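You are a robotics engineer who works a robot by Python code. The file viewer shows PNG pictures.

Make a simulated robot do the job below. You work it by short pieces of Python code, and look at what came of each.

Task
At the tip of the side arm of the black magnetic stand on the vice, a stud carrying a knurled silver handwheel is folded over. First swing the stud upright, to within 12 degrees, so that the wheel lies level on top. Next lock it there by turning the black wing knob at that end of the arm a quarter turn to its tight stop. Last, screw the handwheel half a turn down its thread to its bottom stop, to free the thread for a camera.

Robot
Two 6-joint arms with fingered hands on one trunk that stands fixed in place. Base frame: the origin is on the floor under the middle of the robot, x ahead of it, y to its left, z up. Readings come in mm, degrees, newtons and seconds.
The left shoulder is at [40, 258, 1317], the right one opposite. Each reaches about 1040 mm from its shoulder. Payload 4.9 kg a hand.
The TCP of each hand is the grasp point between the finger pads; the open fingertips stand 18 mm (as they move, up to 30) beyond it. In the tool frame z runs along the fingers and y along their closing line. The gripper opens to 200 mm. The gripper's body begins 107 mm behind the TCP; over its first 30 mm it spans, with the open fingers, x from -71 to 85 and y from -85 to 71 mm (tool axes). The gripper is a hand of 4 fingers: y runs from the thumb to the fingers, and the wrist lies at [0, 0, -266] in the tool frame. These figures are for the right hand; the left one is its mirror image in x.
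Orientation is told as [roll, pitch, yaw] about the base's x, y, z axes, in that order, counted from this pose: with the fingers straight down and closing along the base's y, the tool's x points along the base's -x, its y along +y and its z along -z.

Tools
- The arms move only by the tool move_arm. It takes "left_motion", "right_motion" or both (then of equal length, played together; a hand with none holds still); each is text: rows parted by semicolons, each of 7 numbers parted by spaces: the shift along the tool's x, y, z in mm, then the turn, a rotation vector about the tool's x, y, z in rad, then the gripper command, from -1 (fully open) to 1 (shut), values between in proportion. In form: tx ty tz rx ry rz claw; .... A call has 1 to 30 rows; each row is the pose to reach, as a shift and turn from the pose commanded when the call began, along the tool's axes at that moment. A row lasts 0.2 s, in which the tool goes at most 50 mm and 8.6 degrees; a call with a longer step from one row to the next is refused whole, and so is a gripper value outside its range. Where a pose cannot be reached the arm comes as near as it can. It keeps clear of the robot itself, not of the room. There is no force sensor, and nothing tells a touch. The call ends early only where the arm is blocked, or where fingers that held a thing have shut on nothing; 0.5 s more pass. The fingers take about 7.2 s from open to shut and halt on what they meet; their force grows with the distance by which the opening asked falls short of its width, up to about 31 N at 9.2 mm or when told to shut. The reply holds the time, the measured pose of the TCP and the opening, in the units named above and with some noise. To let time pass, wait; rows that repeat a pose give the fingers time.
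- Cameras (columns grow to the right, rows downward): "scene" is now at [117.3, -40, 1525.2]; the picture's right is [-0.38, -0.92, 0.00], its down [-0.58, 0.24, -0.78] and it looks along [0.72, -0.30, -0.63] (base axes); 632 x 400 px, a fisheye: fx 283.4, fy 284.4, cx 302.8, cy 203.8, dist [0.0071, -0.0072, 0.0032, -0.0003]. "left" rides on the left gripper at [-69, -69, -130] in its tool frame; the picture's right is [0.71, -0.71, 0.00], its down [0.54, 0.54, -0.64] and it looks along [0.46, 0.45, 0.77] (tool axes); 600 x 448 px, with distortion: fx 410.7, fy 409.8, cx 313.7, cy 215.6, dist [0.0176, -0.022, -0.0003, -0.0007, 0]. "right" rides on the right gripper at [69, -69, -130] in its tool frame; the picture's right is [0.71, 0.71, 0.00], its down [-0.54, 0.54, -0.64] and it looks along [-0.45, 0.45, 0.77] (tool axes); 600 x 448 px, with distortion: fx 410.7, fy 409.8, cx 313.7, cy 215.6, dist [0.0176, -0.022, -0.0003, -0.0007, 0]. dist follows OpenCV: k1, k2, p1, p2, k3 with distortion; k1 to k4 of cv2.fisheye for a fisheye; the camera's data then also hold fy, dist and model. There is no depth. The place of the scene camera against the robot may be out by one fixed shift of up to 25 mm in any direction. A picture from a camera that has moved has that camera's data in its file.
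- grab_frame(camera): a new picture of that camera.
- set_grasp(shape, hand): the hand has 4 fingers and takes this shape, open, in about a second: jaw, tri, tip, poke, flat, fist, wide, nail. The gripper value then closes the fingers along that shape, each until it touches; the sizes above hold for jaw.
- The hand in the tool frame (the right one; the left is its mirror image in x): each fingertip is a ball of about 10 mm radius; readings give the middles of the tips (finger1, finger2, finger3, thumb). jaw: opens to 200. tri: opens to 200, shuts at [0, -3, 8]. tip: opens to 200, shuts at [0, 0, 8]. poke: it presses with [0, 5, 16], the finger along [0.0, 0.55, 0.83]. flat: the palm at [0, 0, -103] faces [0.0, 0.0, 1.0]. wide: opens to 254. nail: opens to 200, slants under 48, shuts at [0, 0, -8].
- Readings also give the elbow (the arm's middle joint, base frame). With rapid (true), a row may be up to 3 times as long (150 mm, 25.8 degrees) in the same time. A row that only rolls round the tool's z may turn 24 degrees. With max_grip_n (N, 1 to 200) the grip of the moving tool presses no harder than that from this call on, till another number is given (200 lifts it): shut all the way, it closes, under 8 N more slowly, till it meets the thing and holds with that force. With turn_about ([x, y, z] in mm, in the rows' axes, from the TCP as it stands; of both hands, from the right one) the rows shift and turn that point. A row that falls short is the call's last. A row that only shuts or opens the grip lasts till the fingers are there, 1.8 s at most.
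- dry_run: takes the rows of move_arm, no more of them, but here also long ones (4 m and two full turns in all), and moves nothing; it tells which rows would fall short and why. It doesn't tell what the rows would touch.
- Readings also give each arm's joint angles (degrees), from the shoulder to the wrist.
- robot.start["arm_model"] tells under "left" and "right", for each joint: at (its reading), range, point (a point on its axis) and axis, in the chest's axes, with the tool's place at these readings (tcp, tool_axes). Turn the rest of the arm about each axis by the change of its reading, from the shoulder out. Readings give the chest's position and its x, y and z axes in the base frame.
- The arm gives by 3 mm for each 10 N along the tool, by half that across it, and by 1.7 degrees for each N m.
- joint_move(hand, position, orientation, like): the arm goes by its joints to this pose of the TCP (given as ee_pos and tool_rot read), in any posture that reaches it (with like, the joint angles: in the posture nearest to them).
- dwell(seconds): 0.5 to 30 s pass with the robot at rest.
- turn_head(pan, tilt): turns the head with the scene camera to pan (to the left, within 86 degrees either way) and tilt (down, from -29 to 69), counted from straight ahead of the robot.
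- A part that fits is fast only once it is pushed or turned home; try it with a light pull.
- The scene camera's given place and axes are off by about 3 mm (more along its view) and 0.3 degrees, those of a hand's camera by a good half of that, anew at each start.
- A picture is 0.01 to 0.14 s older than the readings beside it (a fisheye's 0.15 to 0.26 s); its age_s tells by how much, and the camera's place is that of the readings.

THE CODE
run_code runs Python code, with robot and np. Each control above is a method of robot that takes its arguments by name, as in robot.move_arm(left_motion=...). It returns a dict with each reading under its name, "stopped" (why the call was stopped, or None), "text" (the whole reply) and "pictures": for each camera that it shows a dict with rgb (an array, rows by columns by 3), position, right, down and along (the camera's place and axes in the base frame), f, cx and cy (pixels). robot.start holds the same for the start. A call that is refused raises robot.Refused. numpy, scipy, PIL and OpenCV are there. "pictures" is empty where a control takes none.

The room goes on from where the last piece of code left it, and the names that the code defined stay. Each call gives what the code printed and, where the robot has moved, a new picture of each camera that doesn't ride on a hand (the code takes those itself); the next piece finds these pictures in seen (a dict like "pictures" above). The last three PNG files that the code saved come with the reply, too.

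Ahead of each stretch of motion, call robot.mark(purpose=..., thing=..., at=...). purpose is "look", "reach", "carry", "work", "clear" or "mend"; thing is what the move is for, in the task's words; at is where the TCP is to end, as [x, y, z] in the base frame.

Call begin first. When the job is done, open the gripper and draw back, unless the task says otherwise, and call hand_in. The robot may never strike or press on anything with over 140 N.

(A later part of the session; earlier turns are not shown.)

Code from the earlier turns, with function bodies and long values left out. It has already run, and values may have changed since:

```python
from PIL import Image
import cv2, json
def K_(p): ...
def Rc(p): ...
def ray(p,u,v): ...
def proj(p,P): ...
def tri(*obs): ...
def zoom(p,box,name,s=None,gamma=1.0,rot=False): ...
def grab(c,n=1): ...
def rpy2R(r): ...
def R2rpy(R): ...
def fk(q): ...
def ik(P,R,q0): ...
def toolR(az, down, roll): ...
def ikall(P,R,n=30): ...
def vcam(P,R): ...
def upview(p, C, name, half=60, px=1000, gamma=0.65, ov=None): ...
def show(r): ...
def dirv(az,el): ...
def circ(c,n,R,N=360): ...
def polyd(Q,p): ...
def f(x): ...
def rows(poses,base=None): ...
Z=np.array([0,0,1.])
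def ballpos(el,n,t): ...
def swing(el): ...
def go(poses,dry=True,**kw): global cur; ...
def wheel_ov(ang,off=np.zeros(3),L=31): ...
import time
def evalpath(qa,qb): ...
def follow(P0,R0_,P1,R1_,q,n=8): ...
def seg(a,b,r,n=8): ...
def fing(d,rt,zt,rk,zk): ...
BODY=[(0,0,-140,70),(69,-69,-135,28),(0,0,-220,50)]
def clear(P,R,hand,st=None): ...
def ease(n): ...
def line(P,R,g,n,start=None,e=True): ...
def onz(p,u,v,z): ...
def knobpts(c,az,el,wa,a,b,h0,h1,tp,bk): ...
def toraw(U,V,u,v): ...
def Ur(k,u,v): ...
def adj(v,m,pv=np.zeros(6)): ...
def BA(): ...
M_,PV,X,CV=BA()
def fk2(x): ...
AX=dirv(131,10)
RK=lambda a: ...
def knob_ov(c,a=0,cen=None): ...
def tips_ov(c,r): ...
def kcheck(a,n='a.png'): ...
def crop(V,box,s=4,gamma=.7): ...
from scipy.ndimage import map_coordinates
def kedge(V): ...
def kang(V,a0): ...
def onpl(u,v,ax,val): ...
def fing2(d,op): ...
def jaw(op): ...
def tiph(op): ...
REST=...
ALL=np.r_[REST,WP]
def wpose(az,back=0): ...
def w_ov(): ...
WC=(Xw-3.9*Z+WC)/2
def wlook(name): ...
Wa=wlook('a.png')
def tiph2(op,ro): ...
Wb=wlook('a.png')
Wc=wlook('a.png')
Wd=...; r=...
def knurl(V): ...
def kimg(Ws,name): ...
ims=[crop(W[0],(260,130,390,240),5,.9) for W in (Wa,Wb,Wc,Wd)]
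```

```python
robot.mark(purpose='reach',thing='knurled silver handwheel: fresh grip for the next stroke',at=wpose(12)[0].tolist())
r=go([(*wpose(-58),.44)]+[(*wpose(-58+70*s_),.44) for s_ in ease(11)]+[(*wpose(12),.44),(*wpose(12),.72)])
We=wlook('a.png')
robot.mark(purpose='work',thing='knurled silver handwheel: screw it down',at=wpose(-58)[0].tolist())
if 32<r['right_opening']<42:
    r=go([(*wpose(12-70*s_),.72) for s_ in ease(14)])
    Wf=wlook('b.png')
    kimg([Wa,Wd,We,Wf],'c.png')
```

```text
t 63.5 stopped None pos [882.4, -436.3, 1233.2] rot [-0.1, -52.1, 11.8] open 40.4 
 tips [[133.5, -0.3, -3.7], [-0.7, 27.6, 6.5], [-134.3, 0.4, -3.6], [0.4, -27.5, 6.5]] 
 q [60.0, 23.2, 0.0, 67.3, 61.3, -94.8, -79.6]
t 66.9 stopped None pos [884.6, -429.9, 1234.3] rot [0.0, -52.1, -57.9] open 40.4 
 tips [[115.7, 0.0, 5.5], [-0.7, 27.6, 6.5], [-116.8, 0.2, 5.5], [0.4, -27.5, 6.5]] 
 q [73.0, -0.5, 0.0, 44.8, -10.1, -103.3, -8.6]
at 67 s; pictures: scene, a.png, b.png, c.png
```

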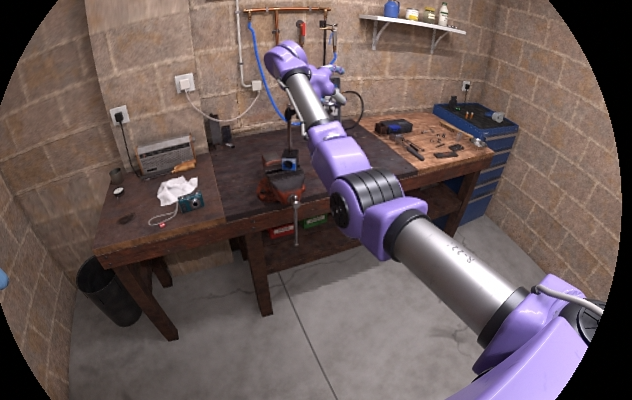

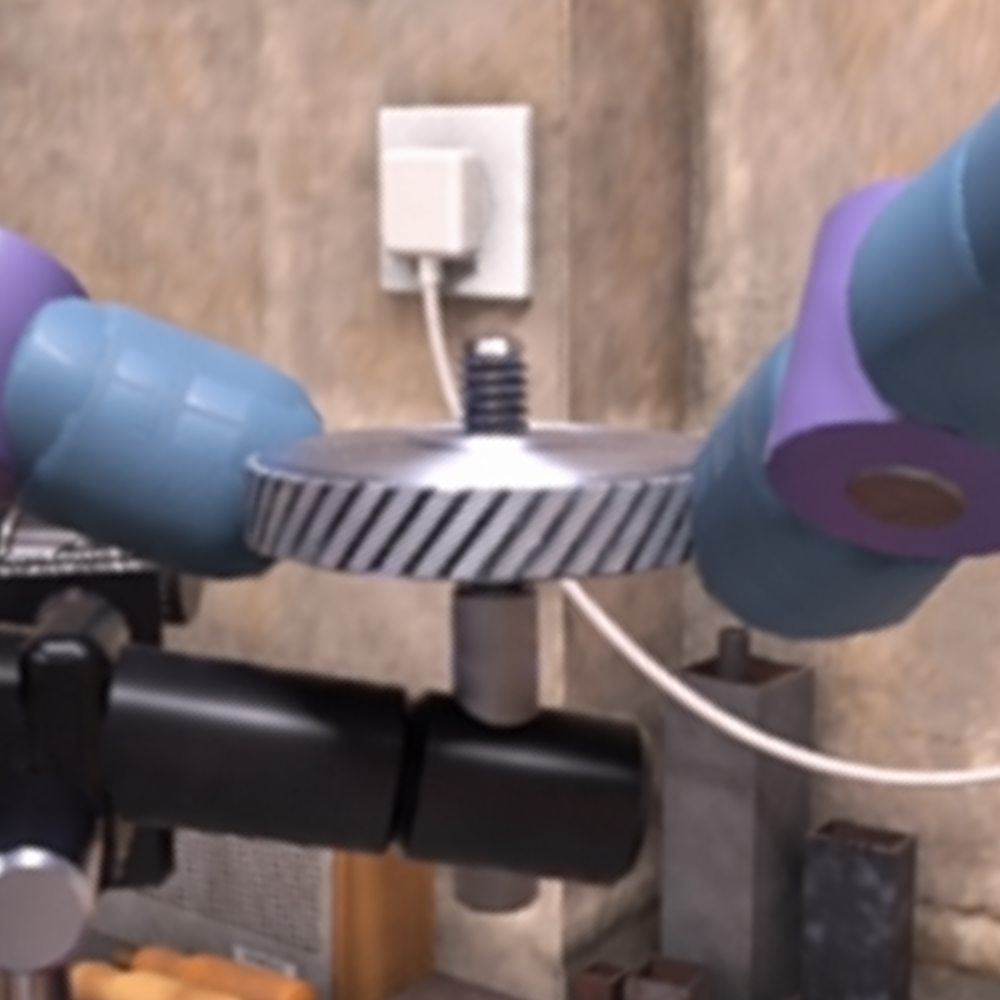

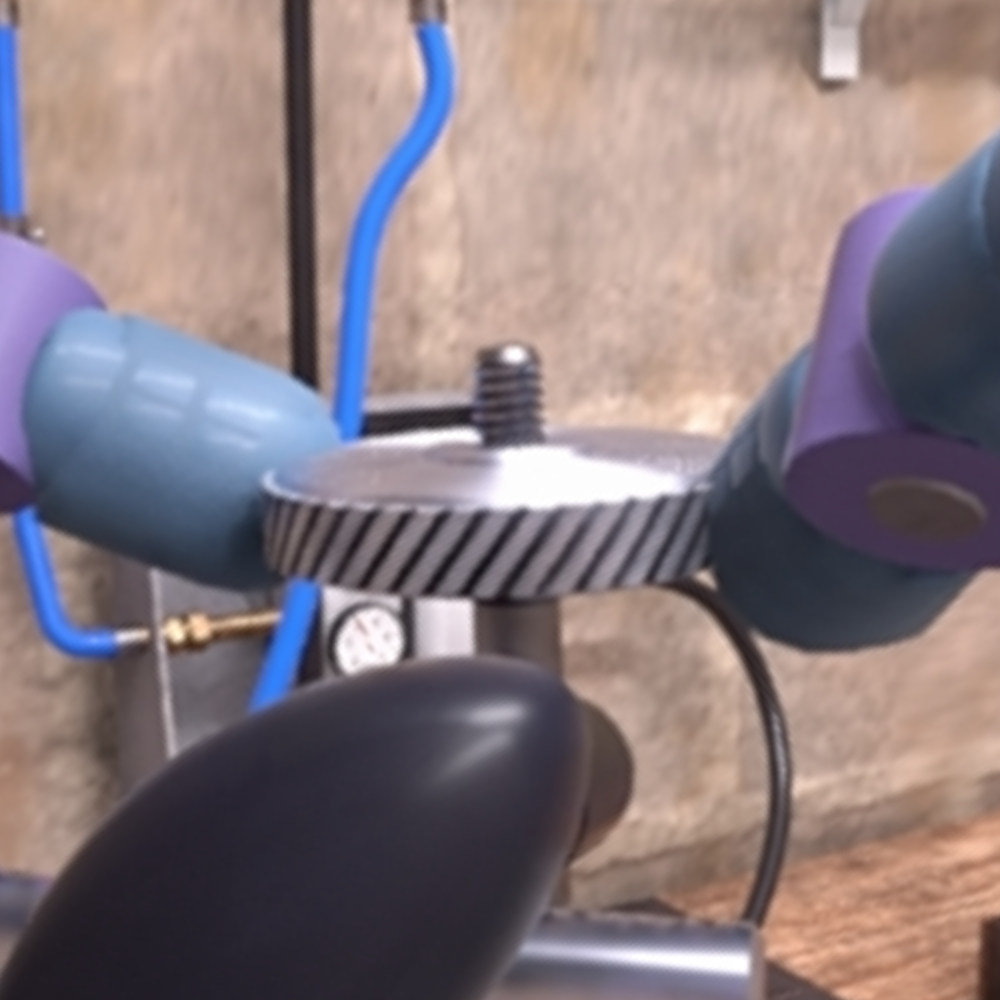

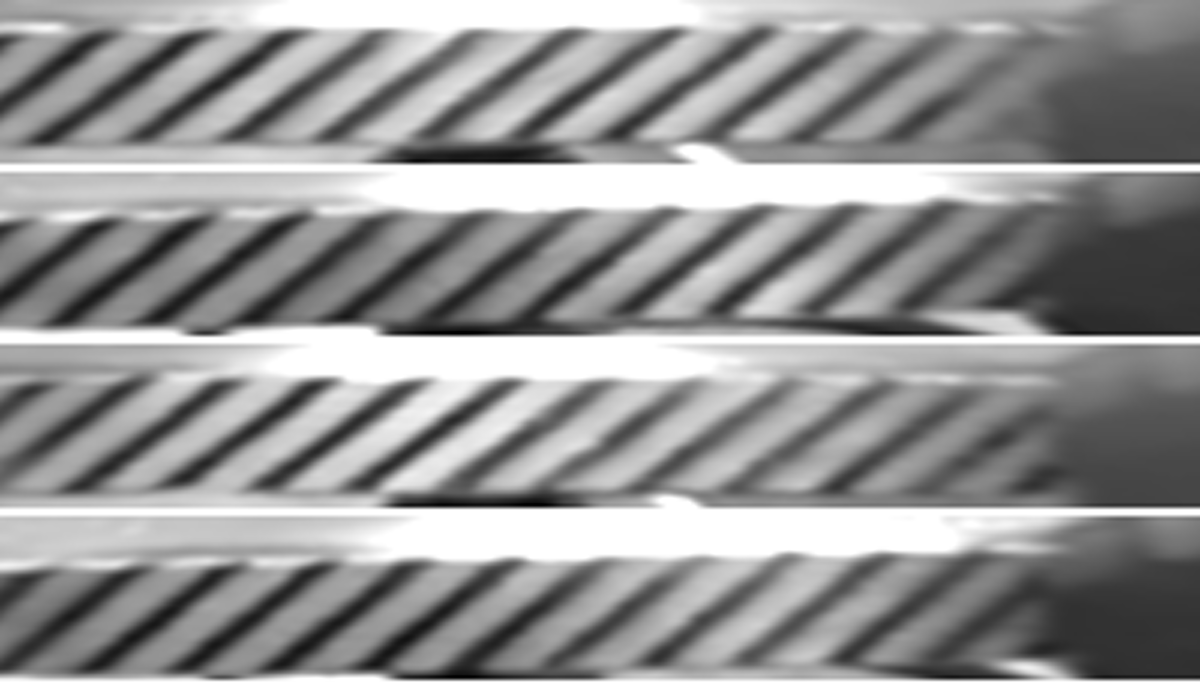

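```python
robot.mark(purpose='reach',thing='knurled silver handwheel: fresh grip for the last stroke',at=wpose(12)[0].tolist())
r=go([(*wpose(-58),.44)]+[(*wpose(-58+70*s_),.44) for s_ in ease(11)]+[(*wpose(12),.44),(*wpose(12),.72)])
Wg=wlook('a.png')
robot.mark(purpose='work',thing='knurled silver handwheel: screw it down to its bottom stop',at=wpose(-36)[0].tolist())
if 32<r['right_opening']<42:
    r=go([(*wpose(12-48*s_),.72) for s_ in ease(12)])
    Wh=wlook('b.png')
    kimg([We,Wf,Wg,Wh],'c.png')
```

```text
t 71.6 stopped None pos [881.5, -435.9, 1233.6] rot [-0.5, -51.9, 12.5] open 35.8 
 tips [[132.3, 0.1, -1.8], [1.4, 27.6, 8.6], [-132.1, 0.3, -2.9], [0.1, -26.9, 8.9]] 
 q [60.0, 23.4, 0.0, 67.2, 61.6, -94.9, -80.1]
t 74.4 stopped None pos [882.9, -431.2, 1232.6] rot [-0.4, -51.9, -35.5] open 35.2 
 tips [[121.3, 0.0, 5.1], [2.2, 26.9, 6.4], [-115.4, 0.3, 6.6], [0.1, -26.9, 8.9]] 
 q [62.1, 5.1, 0.0, 66.8, 7.8, -99.6, -34.2]
at 74 s; pictures: scene, a.png, b.png, c.png
```

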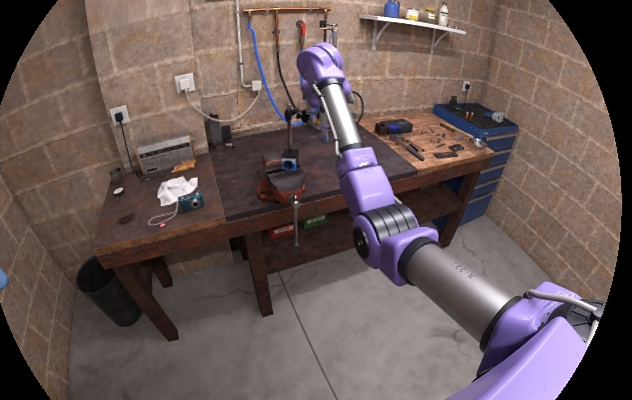

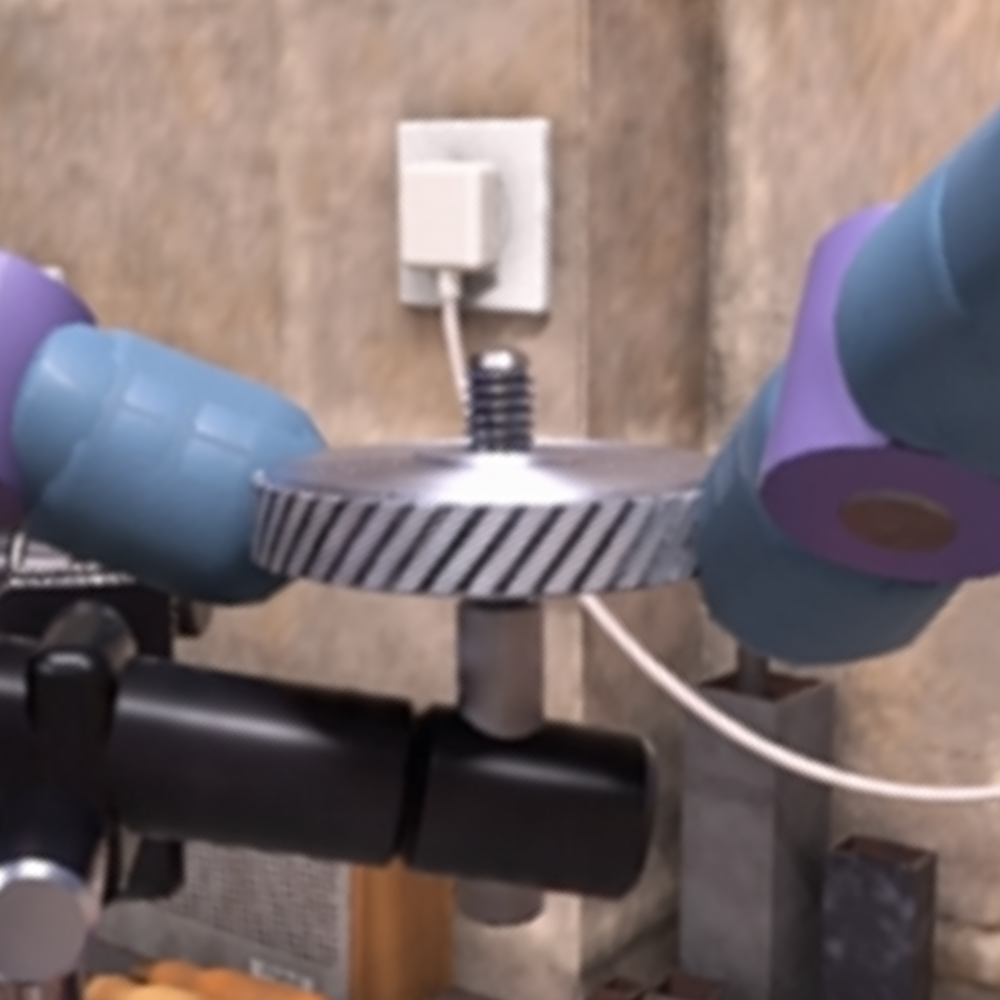

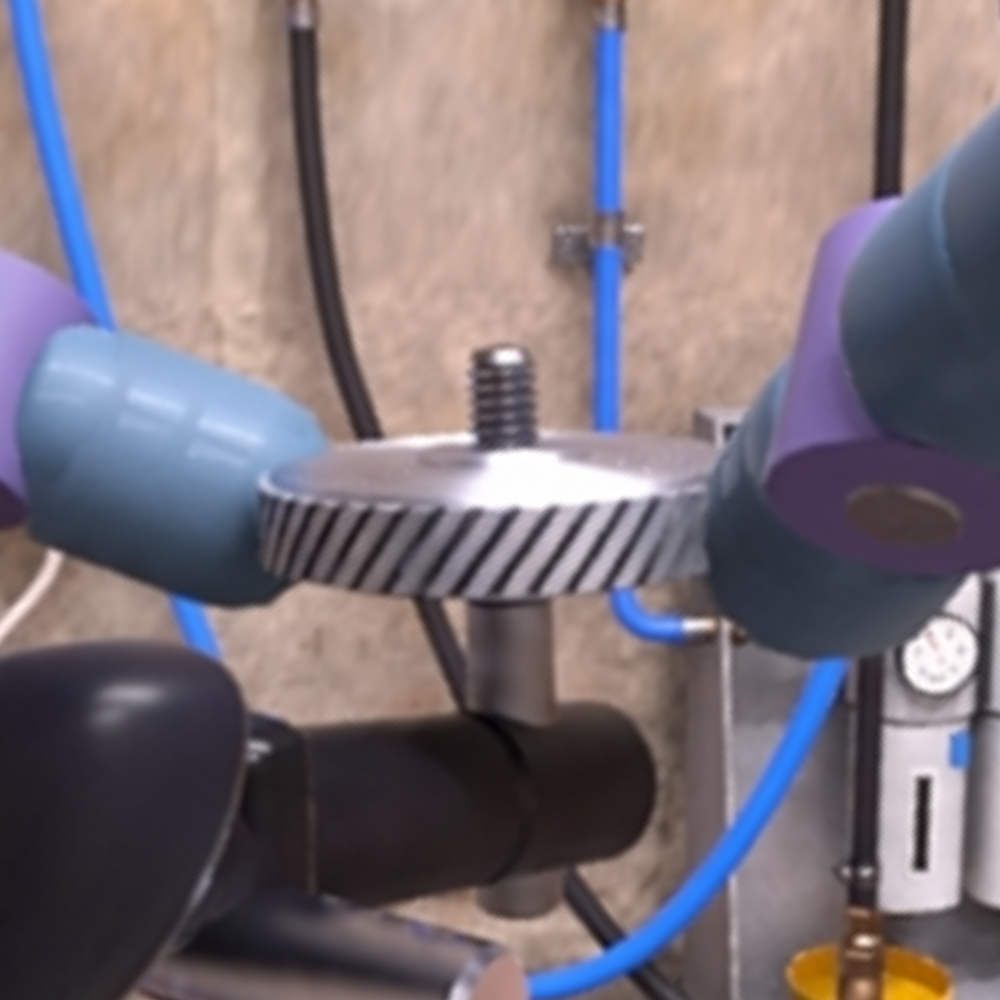

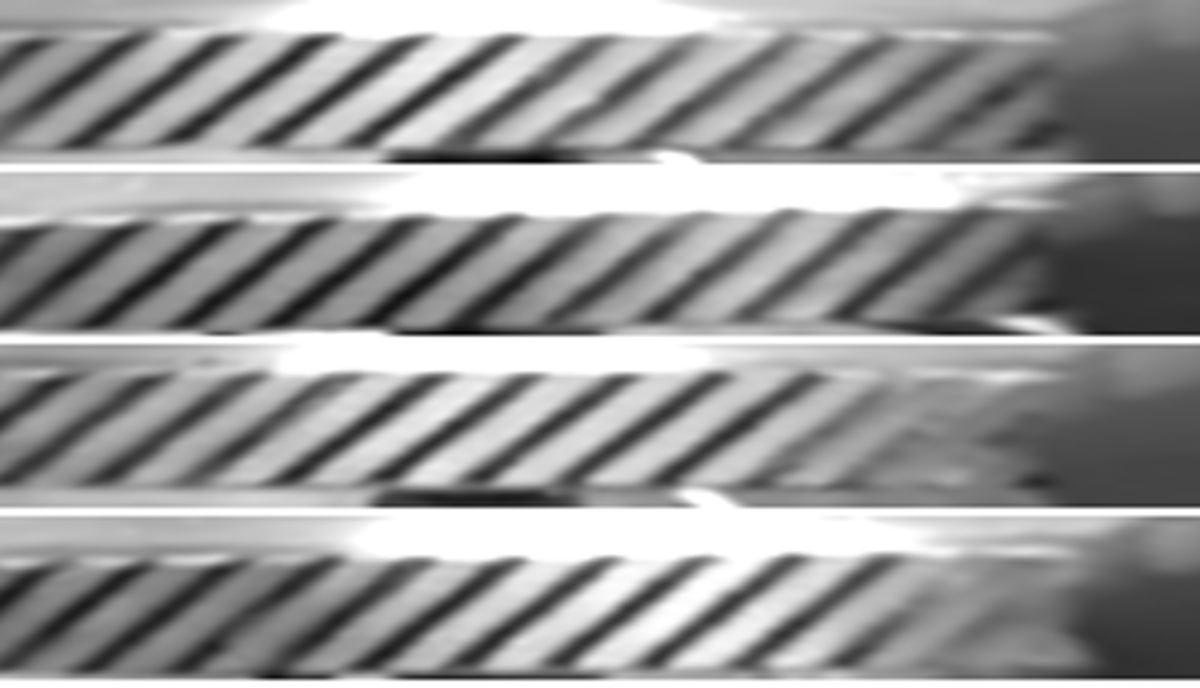

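```python
robot.mark(purpose='work',thing='knurled silver handwheel: seat it on its bottom stop',at=wpose(-42)[0].tolist())
r=go([(*wpose(a),.72) for a in [-38,-40,-42]])
Wi=wlook('b.png')
kimg([Wg,Wh,Wi],'c.png')
```

```text
t 75.4 stopped None pos [885.3, -430.1, 1232.9] rot [0.0, -51.7, -41.7] open 35.8 
 tips [[121.3, 0.0, 5.1], [2.2, 26.9, 6.4], [-115.4, 0.3, 6.6], [0.1, -27.5, 8.4]] 
 q [64.2, 3.3, 0.0, 62.7, 2.5, -100.6, -28.1]
at 75 s; pictures: scene, b.png, c.png
```

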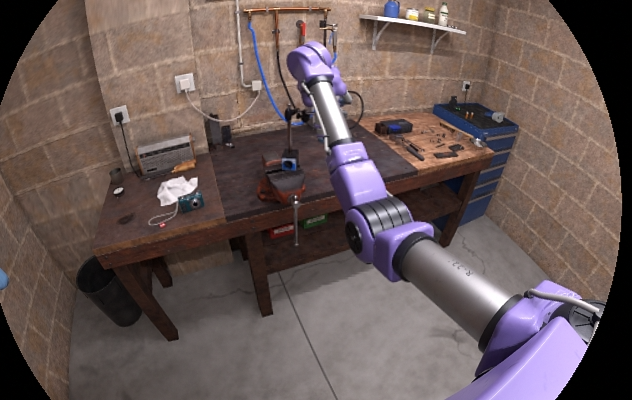

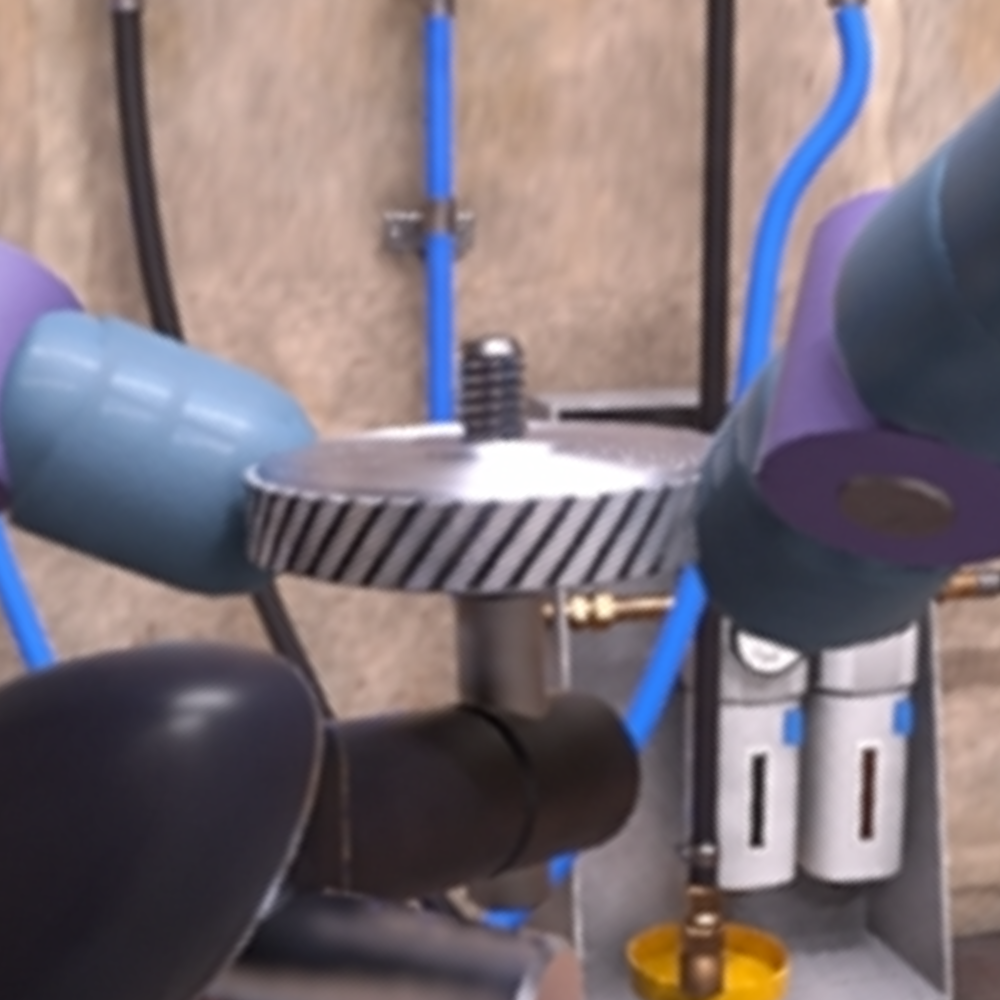

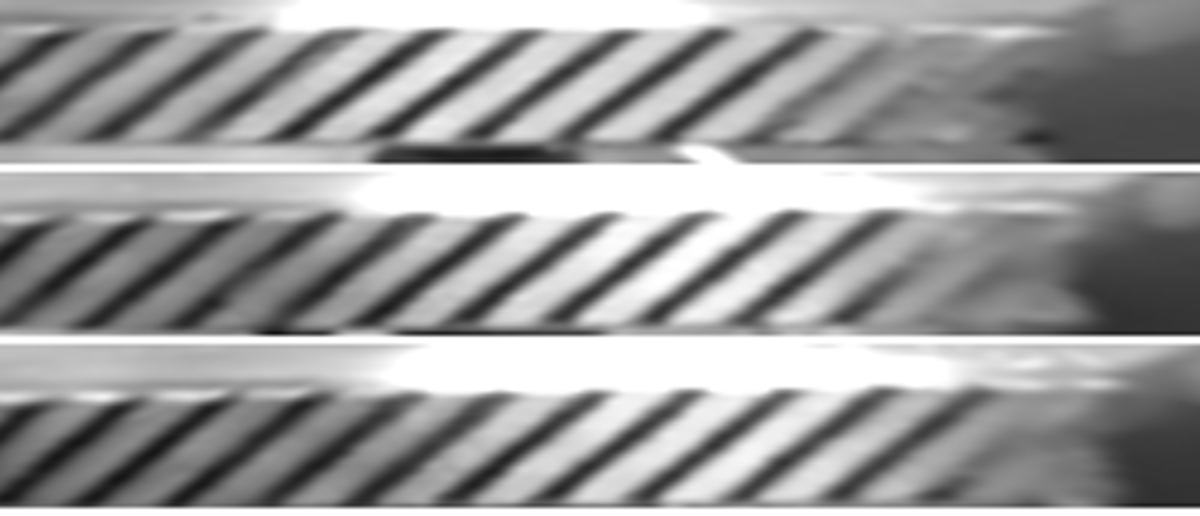

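```python
Pe=np.array([775,-395,1305.]);Re=toolR(-22,35,0)
p2=line(*wpose(-42,40),.4,4)
p3=line(Pe,Re,-1,12,start=p2[-1][:2])
cl=[round(clear(P,R,tiph(58),ALL)) for P,R,g in p2]+[round(clear(P,R,tiph(60+6*(i+1)),ALL)) for i,(P,R,g) in enumerate(p3)];print(cl,clear(Pe,Re,tiph(200),ALL))
robot.mark(purpose='clear',thing='knurled silver handwheel',at=Pe.tolist())
r=go([(*wpose(-42),.42)]+p2+p3+[(Pe,Re,-1)])
time.sleep(1)
V20=grab('right',6);c20=adj(V20,M_)
U20=upview(c20,WC+20*AX-10*Z,'a.png',60,gamma=.7,ov=[knob_ov(c20,90),np.array([X['cap'],X['st'],X['sb']])])
zoom(V20,(0,0,600,448),'b.png',s=2,gamma=.8)
print(proj(c20,[X['colbase'],X['coltop']]),c20['position'])
```

```text
[5, 10, 17, 23, 28, 33, 39, 41, 44, 50, 56, 64, 72, 80, 87, 92] 91.62895099018534
t 80.0 stopped None pos [773.5, -395.1, 1304.3] rot [-0.2, -55.1, -22.0] open 200.0 
 tips [[146.5, 0.3, -13.8], [0.1, 110.2, 8.1], [-146.5, -0.3, -13.6], [-0.4, -110.3, 9.7]] 
 q [53.1, 9.0, 0.0, 98.6, 33.1, -122.2, -36.2]
[[549.476  18.512]
 [430.29  190.968]] [ 611.804 -404.455 1321.982]
at 80 s; pictures: scene, a.png, b.png
```

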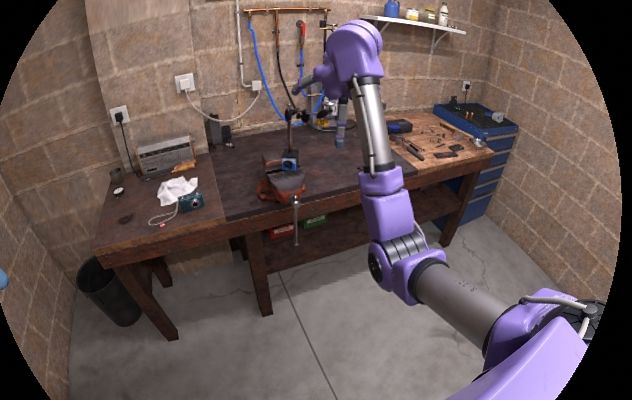

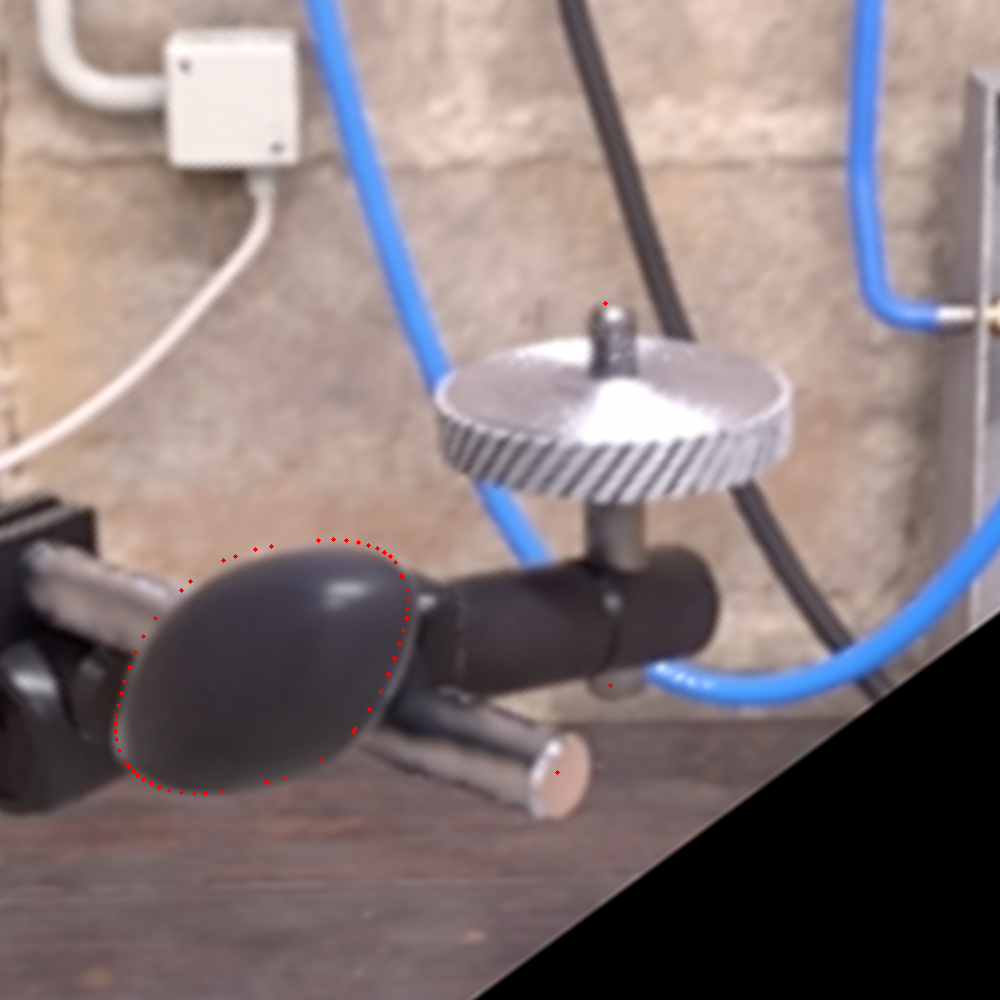

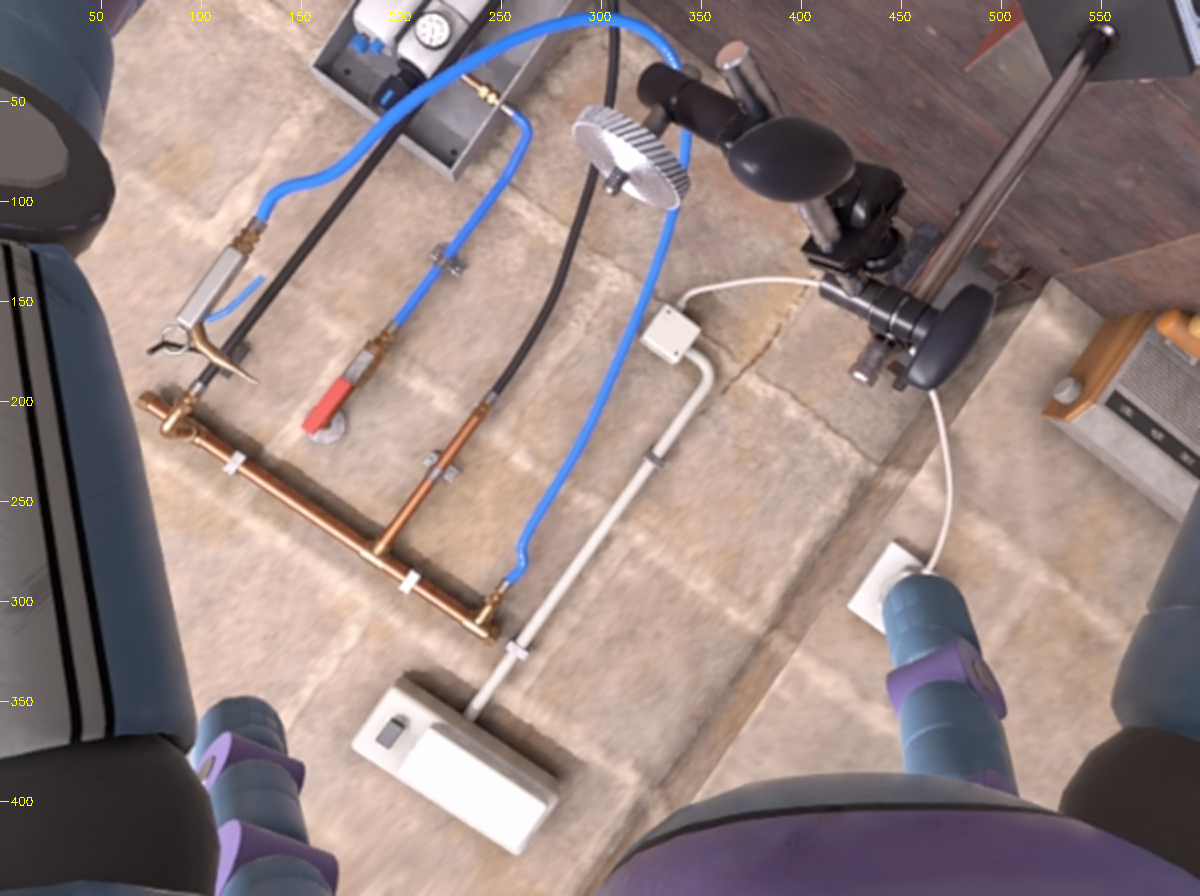

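Request:
hand_in()

```text
Handed in.
```

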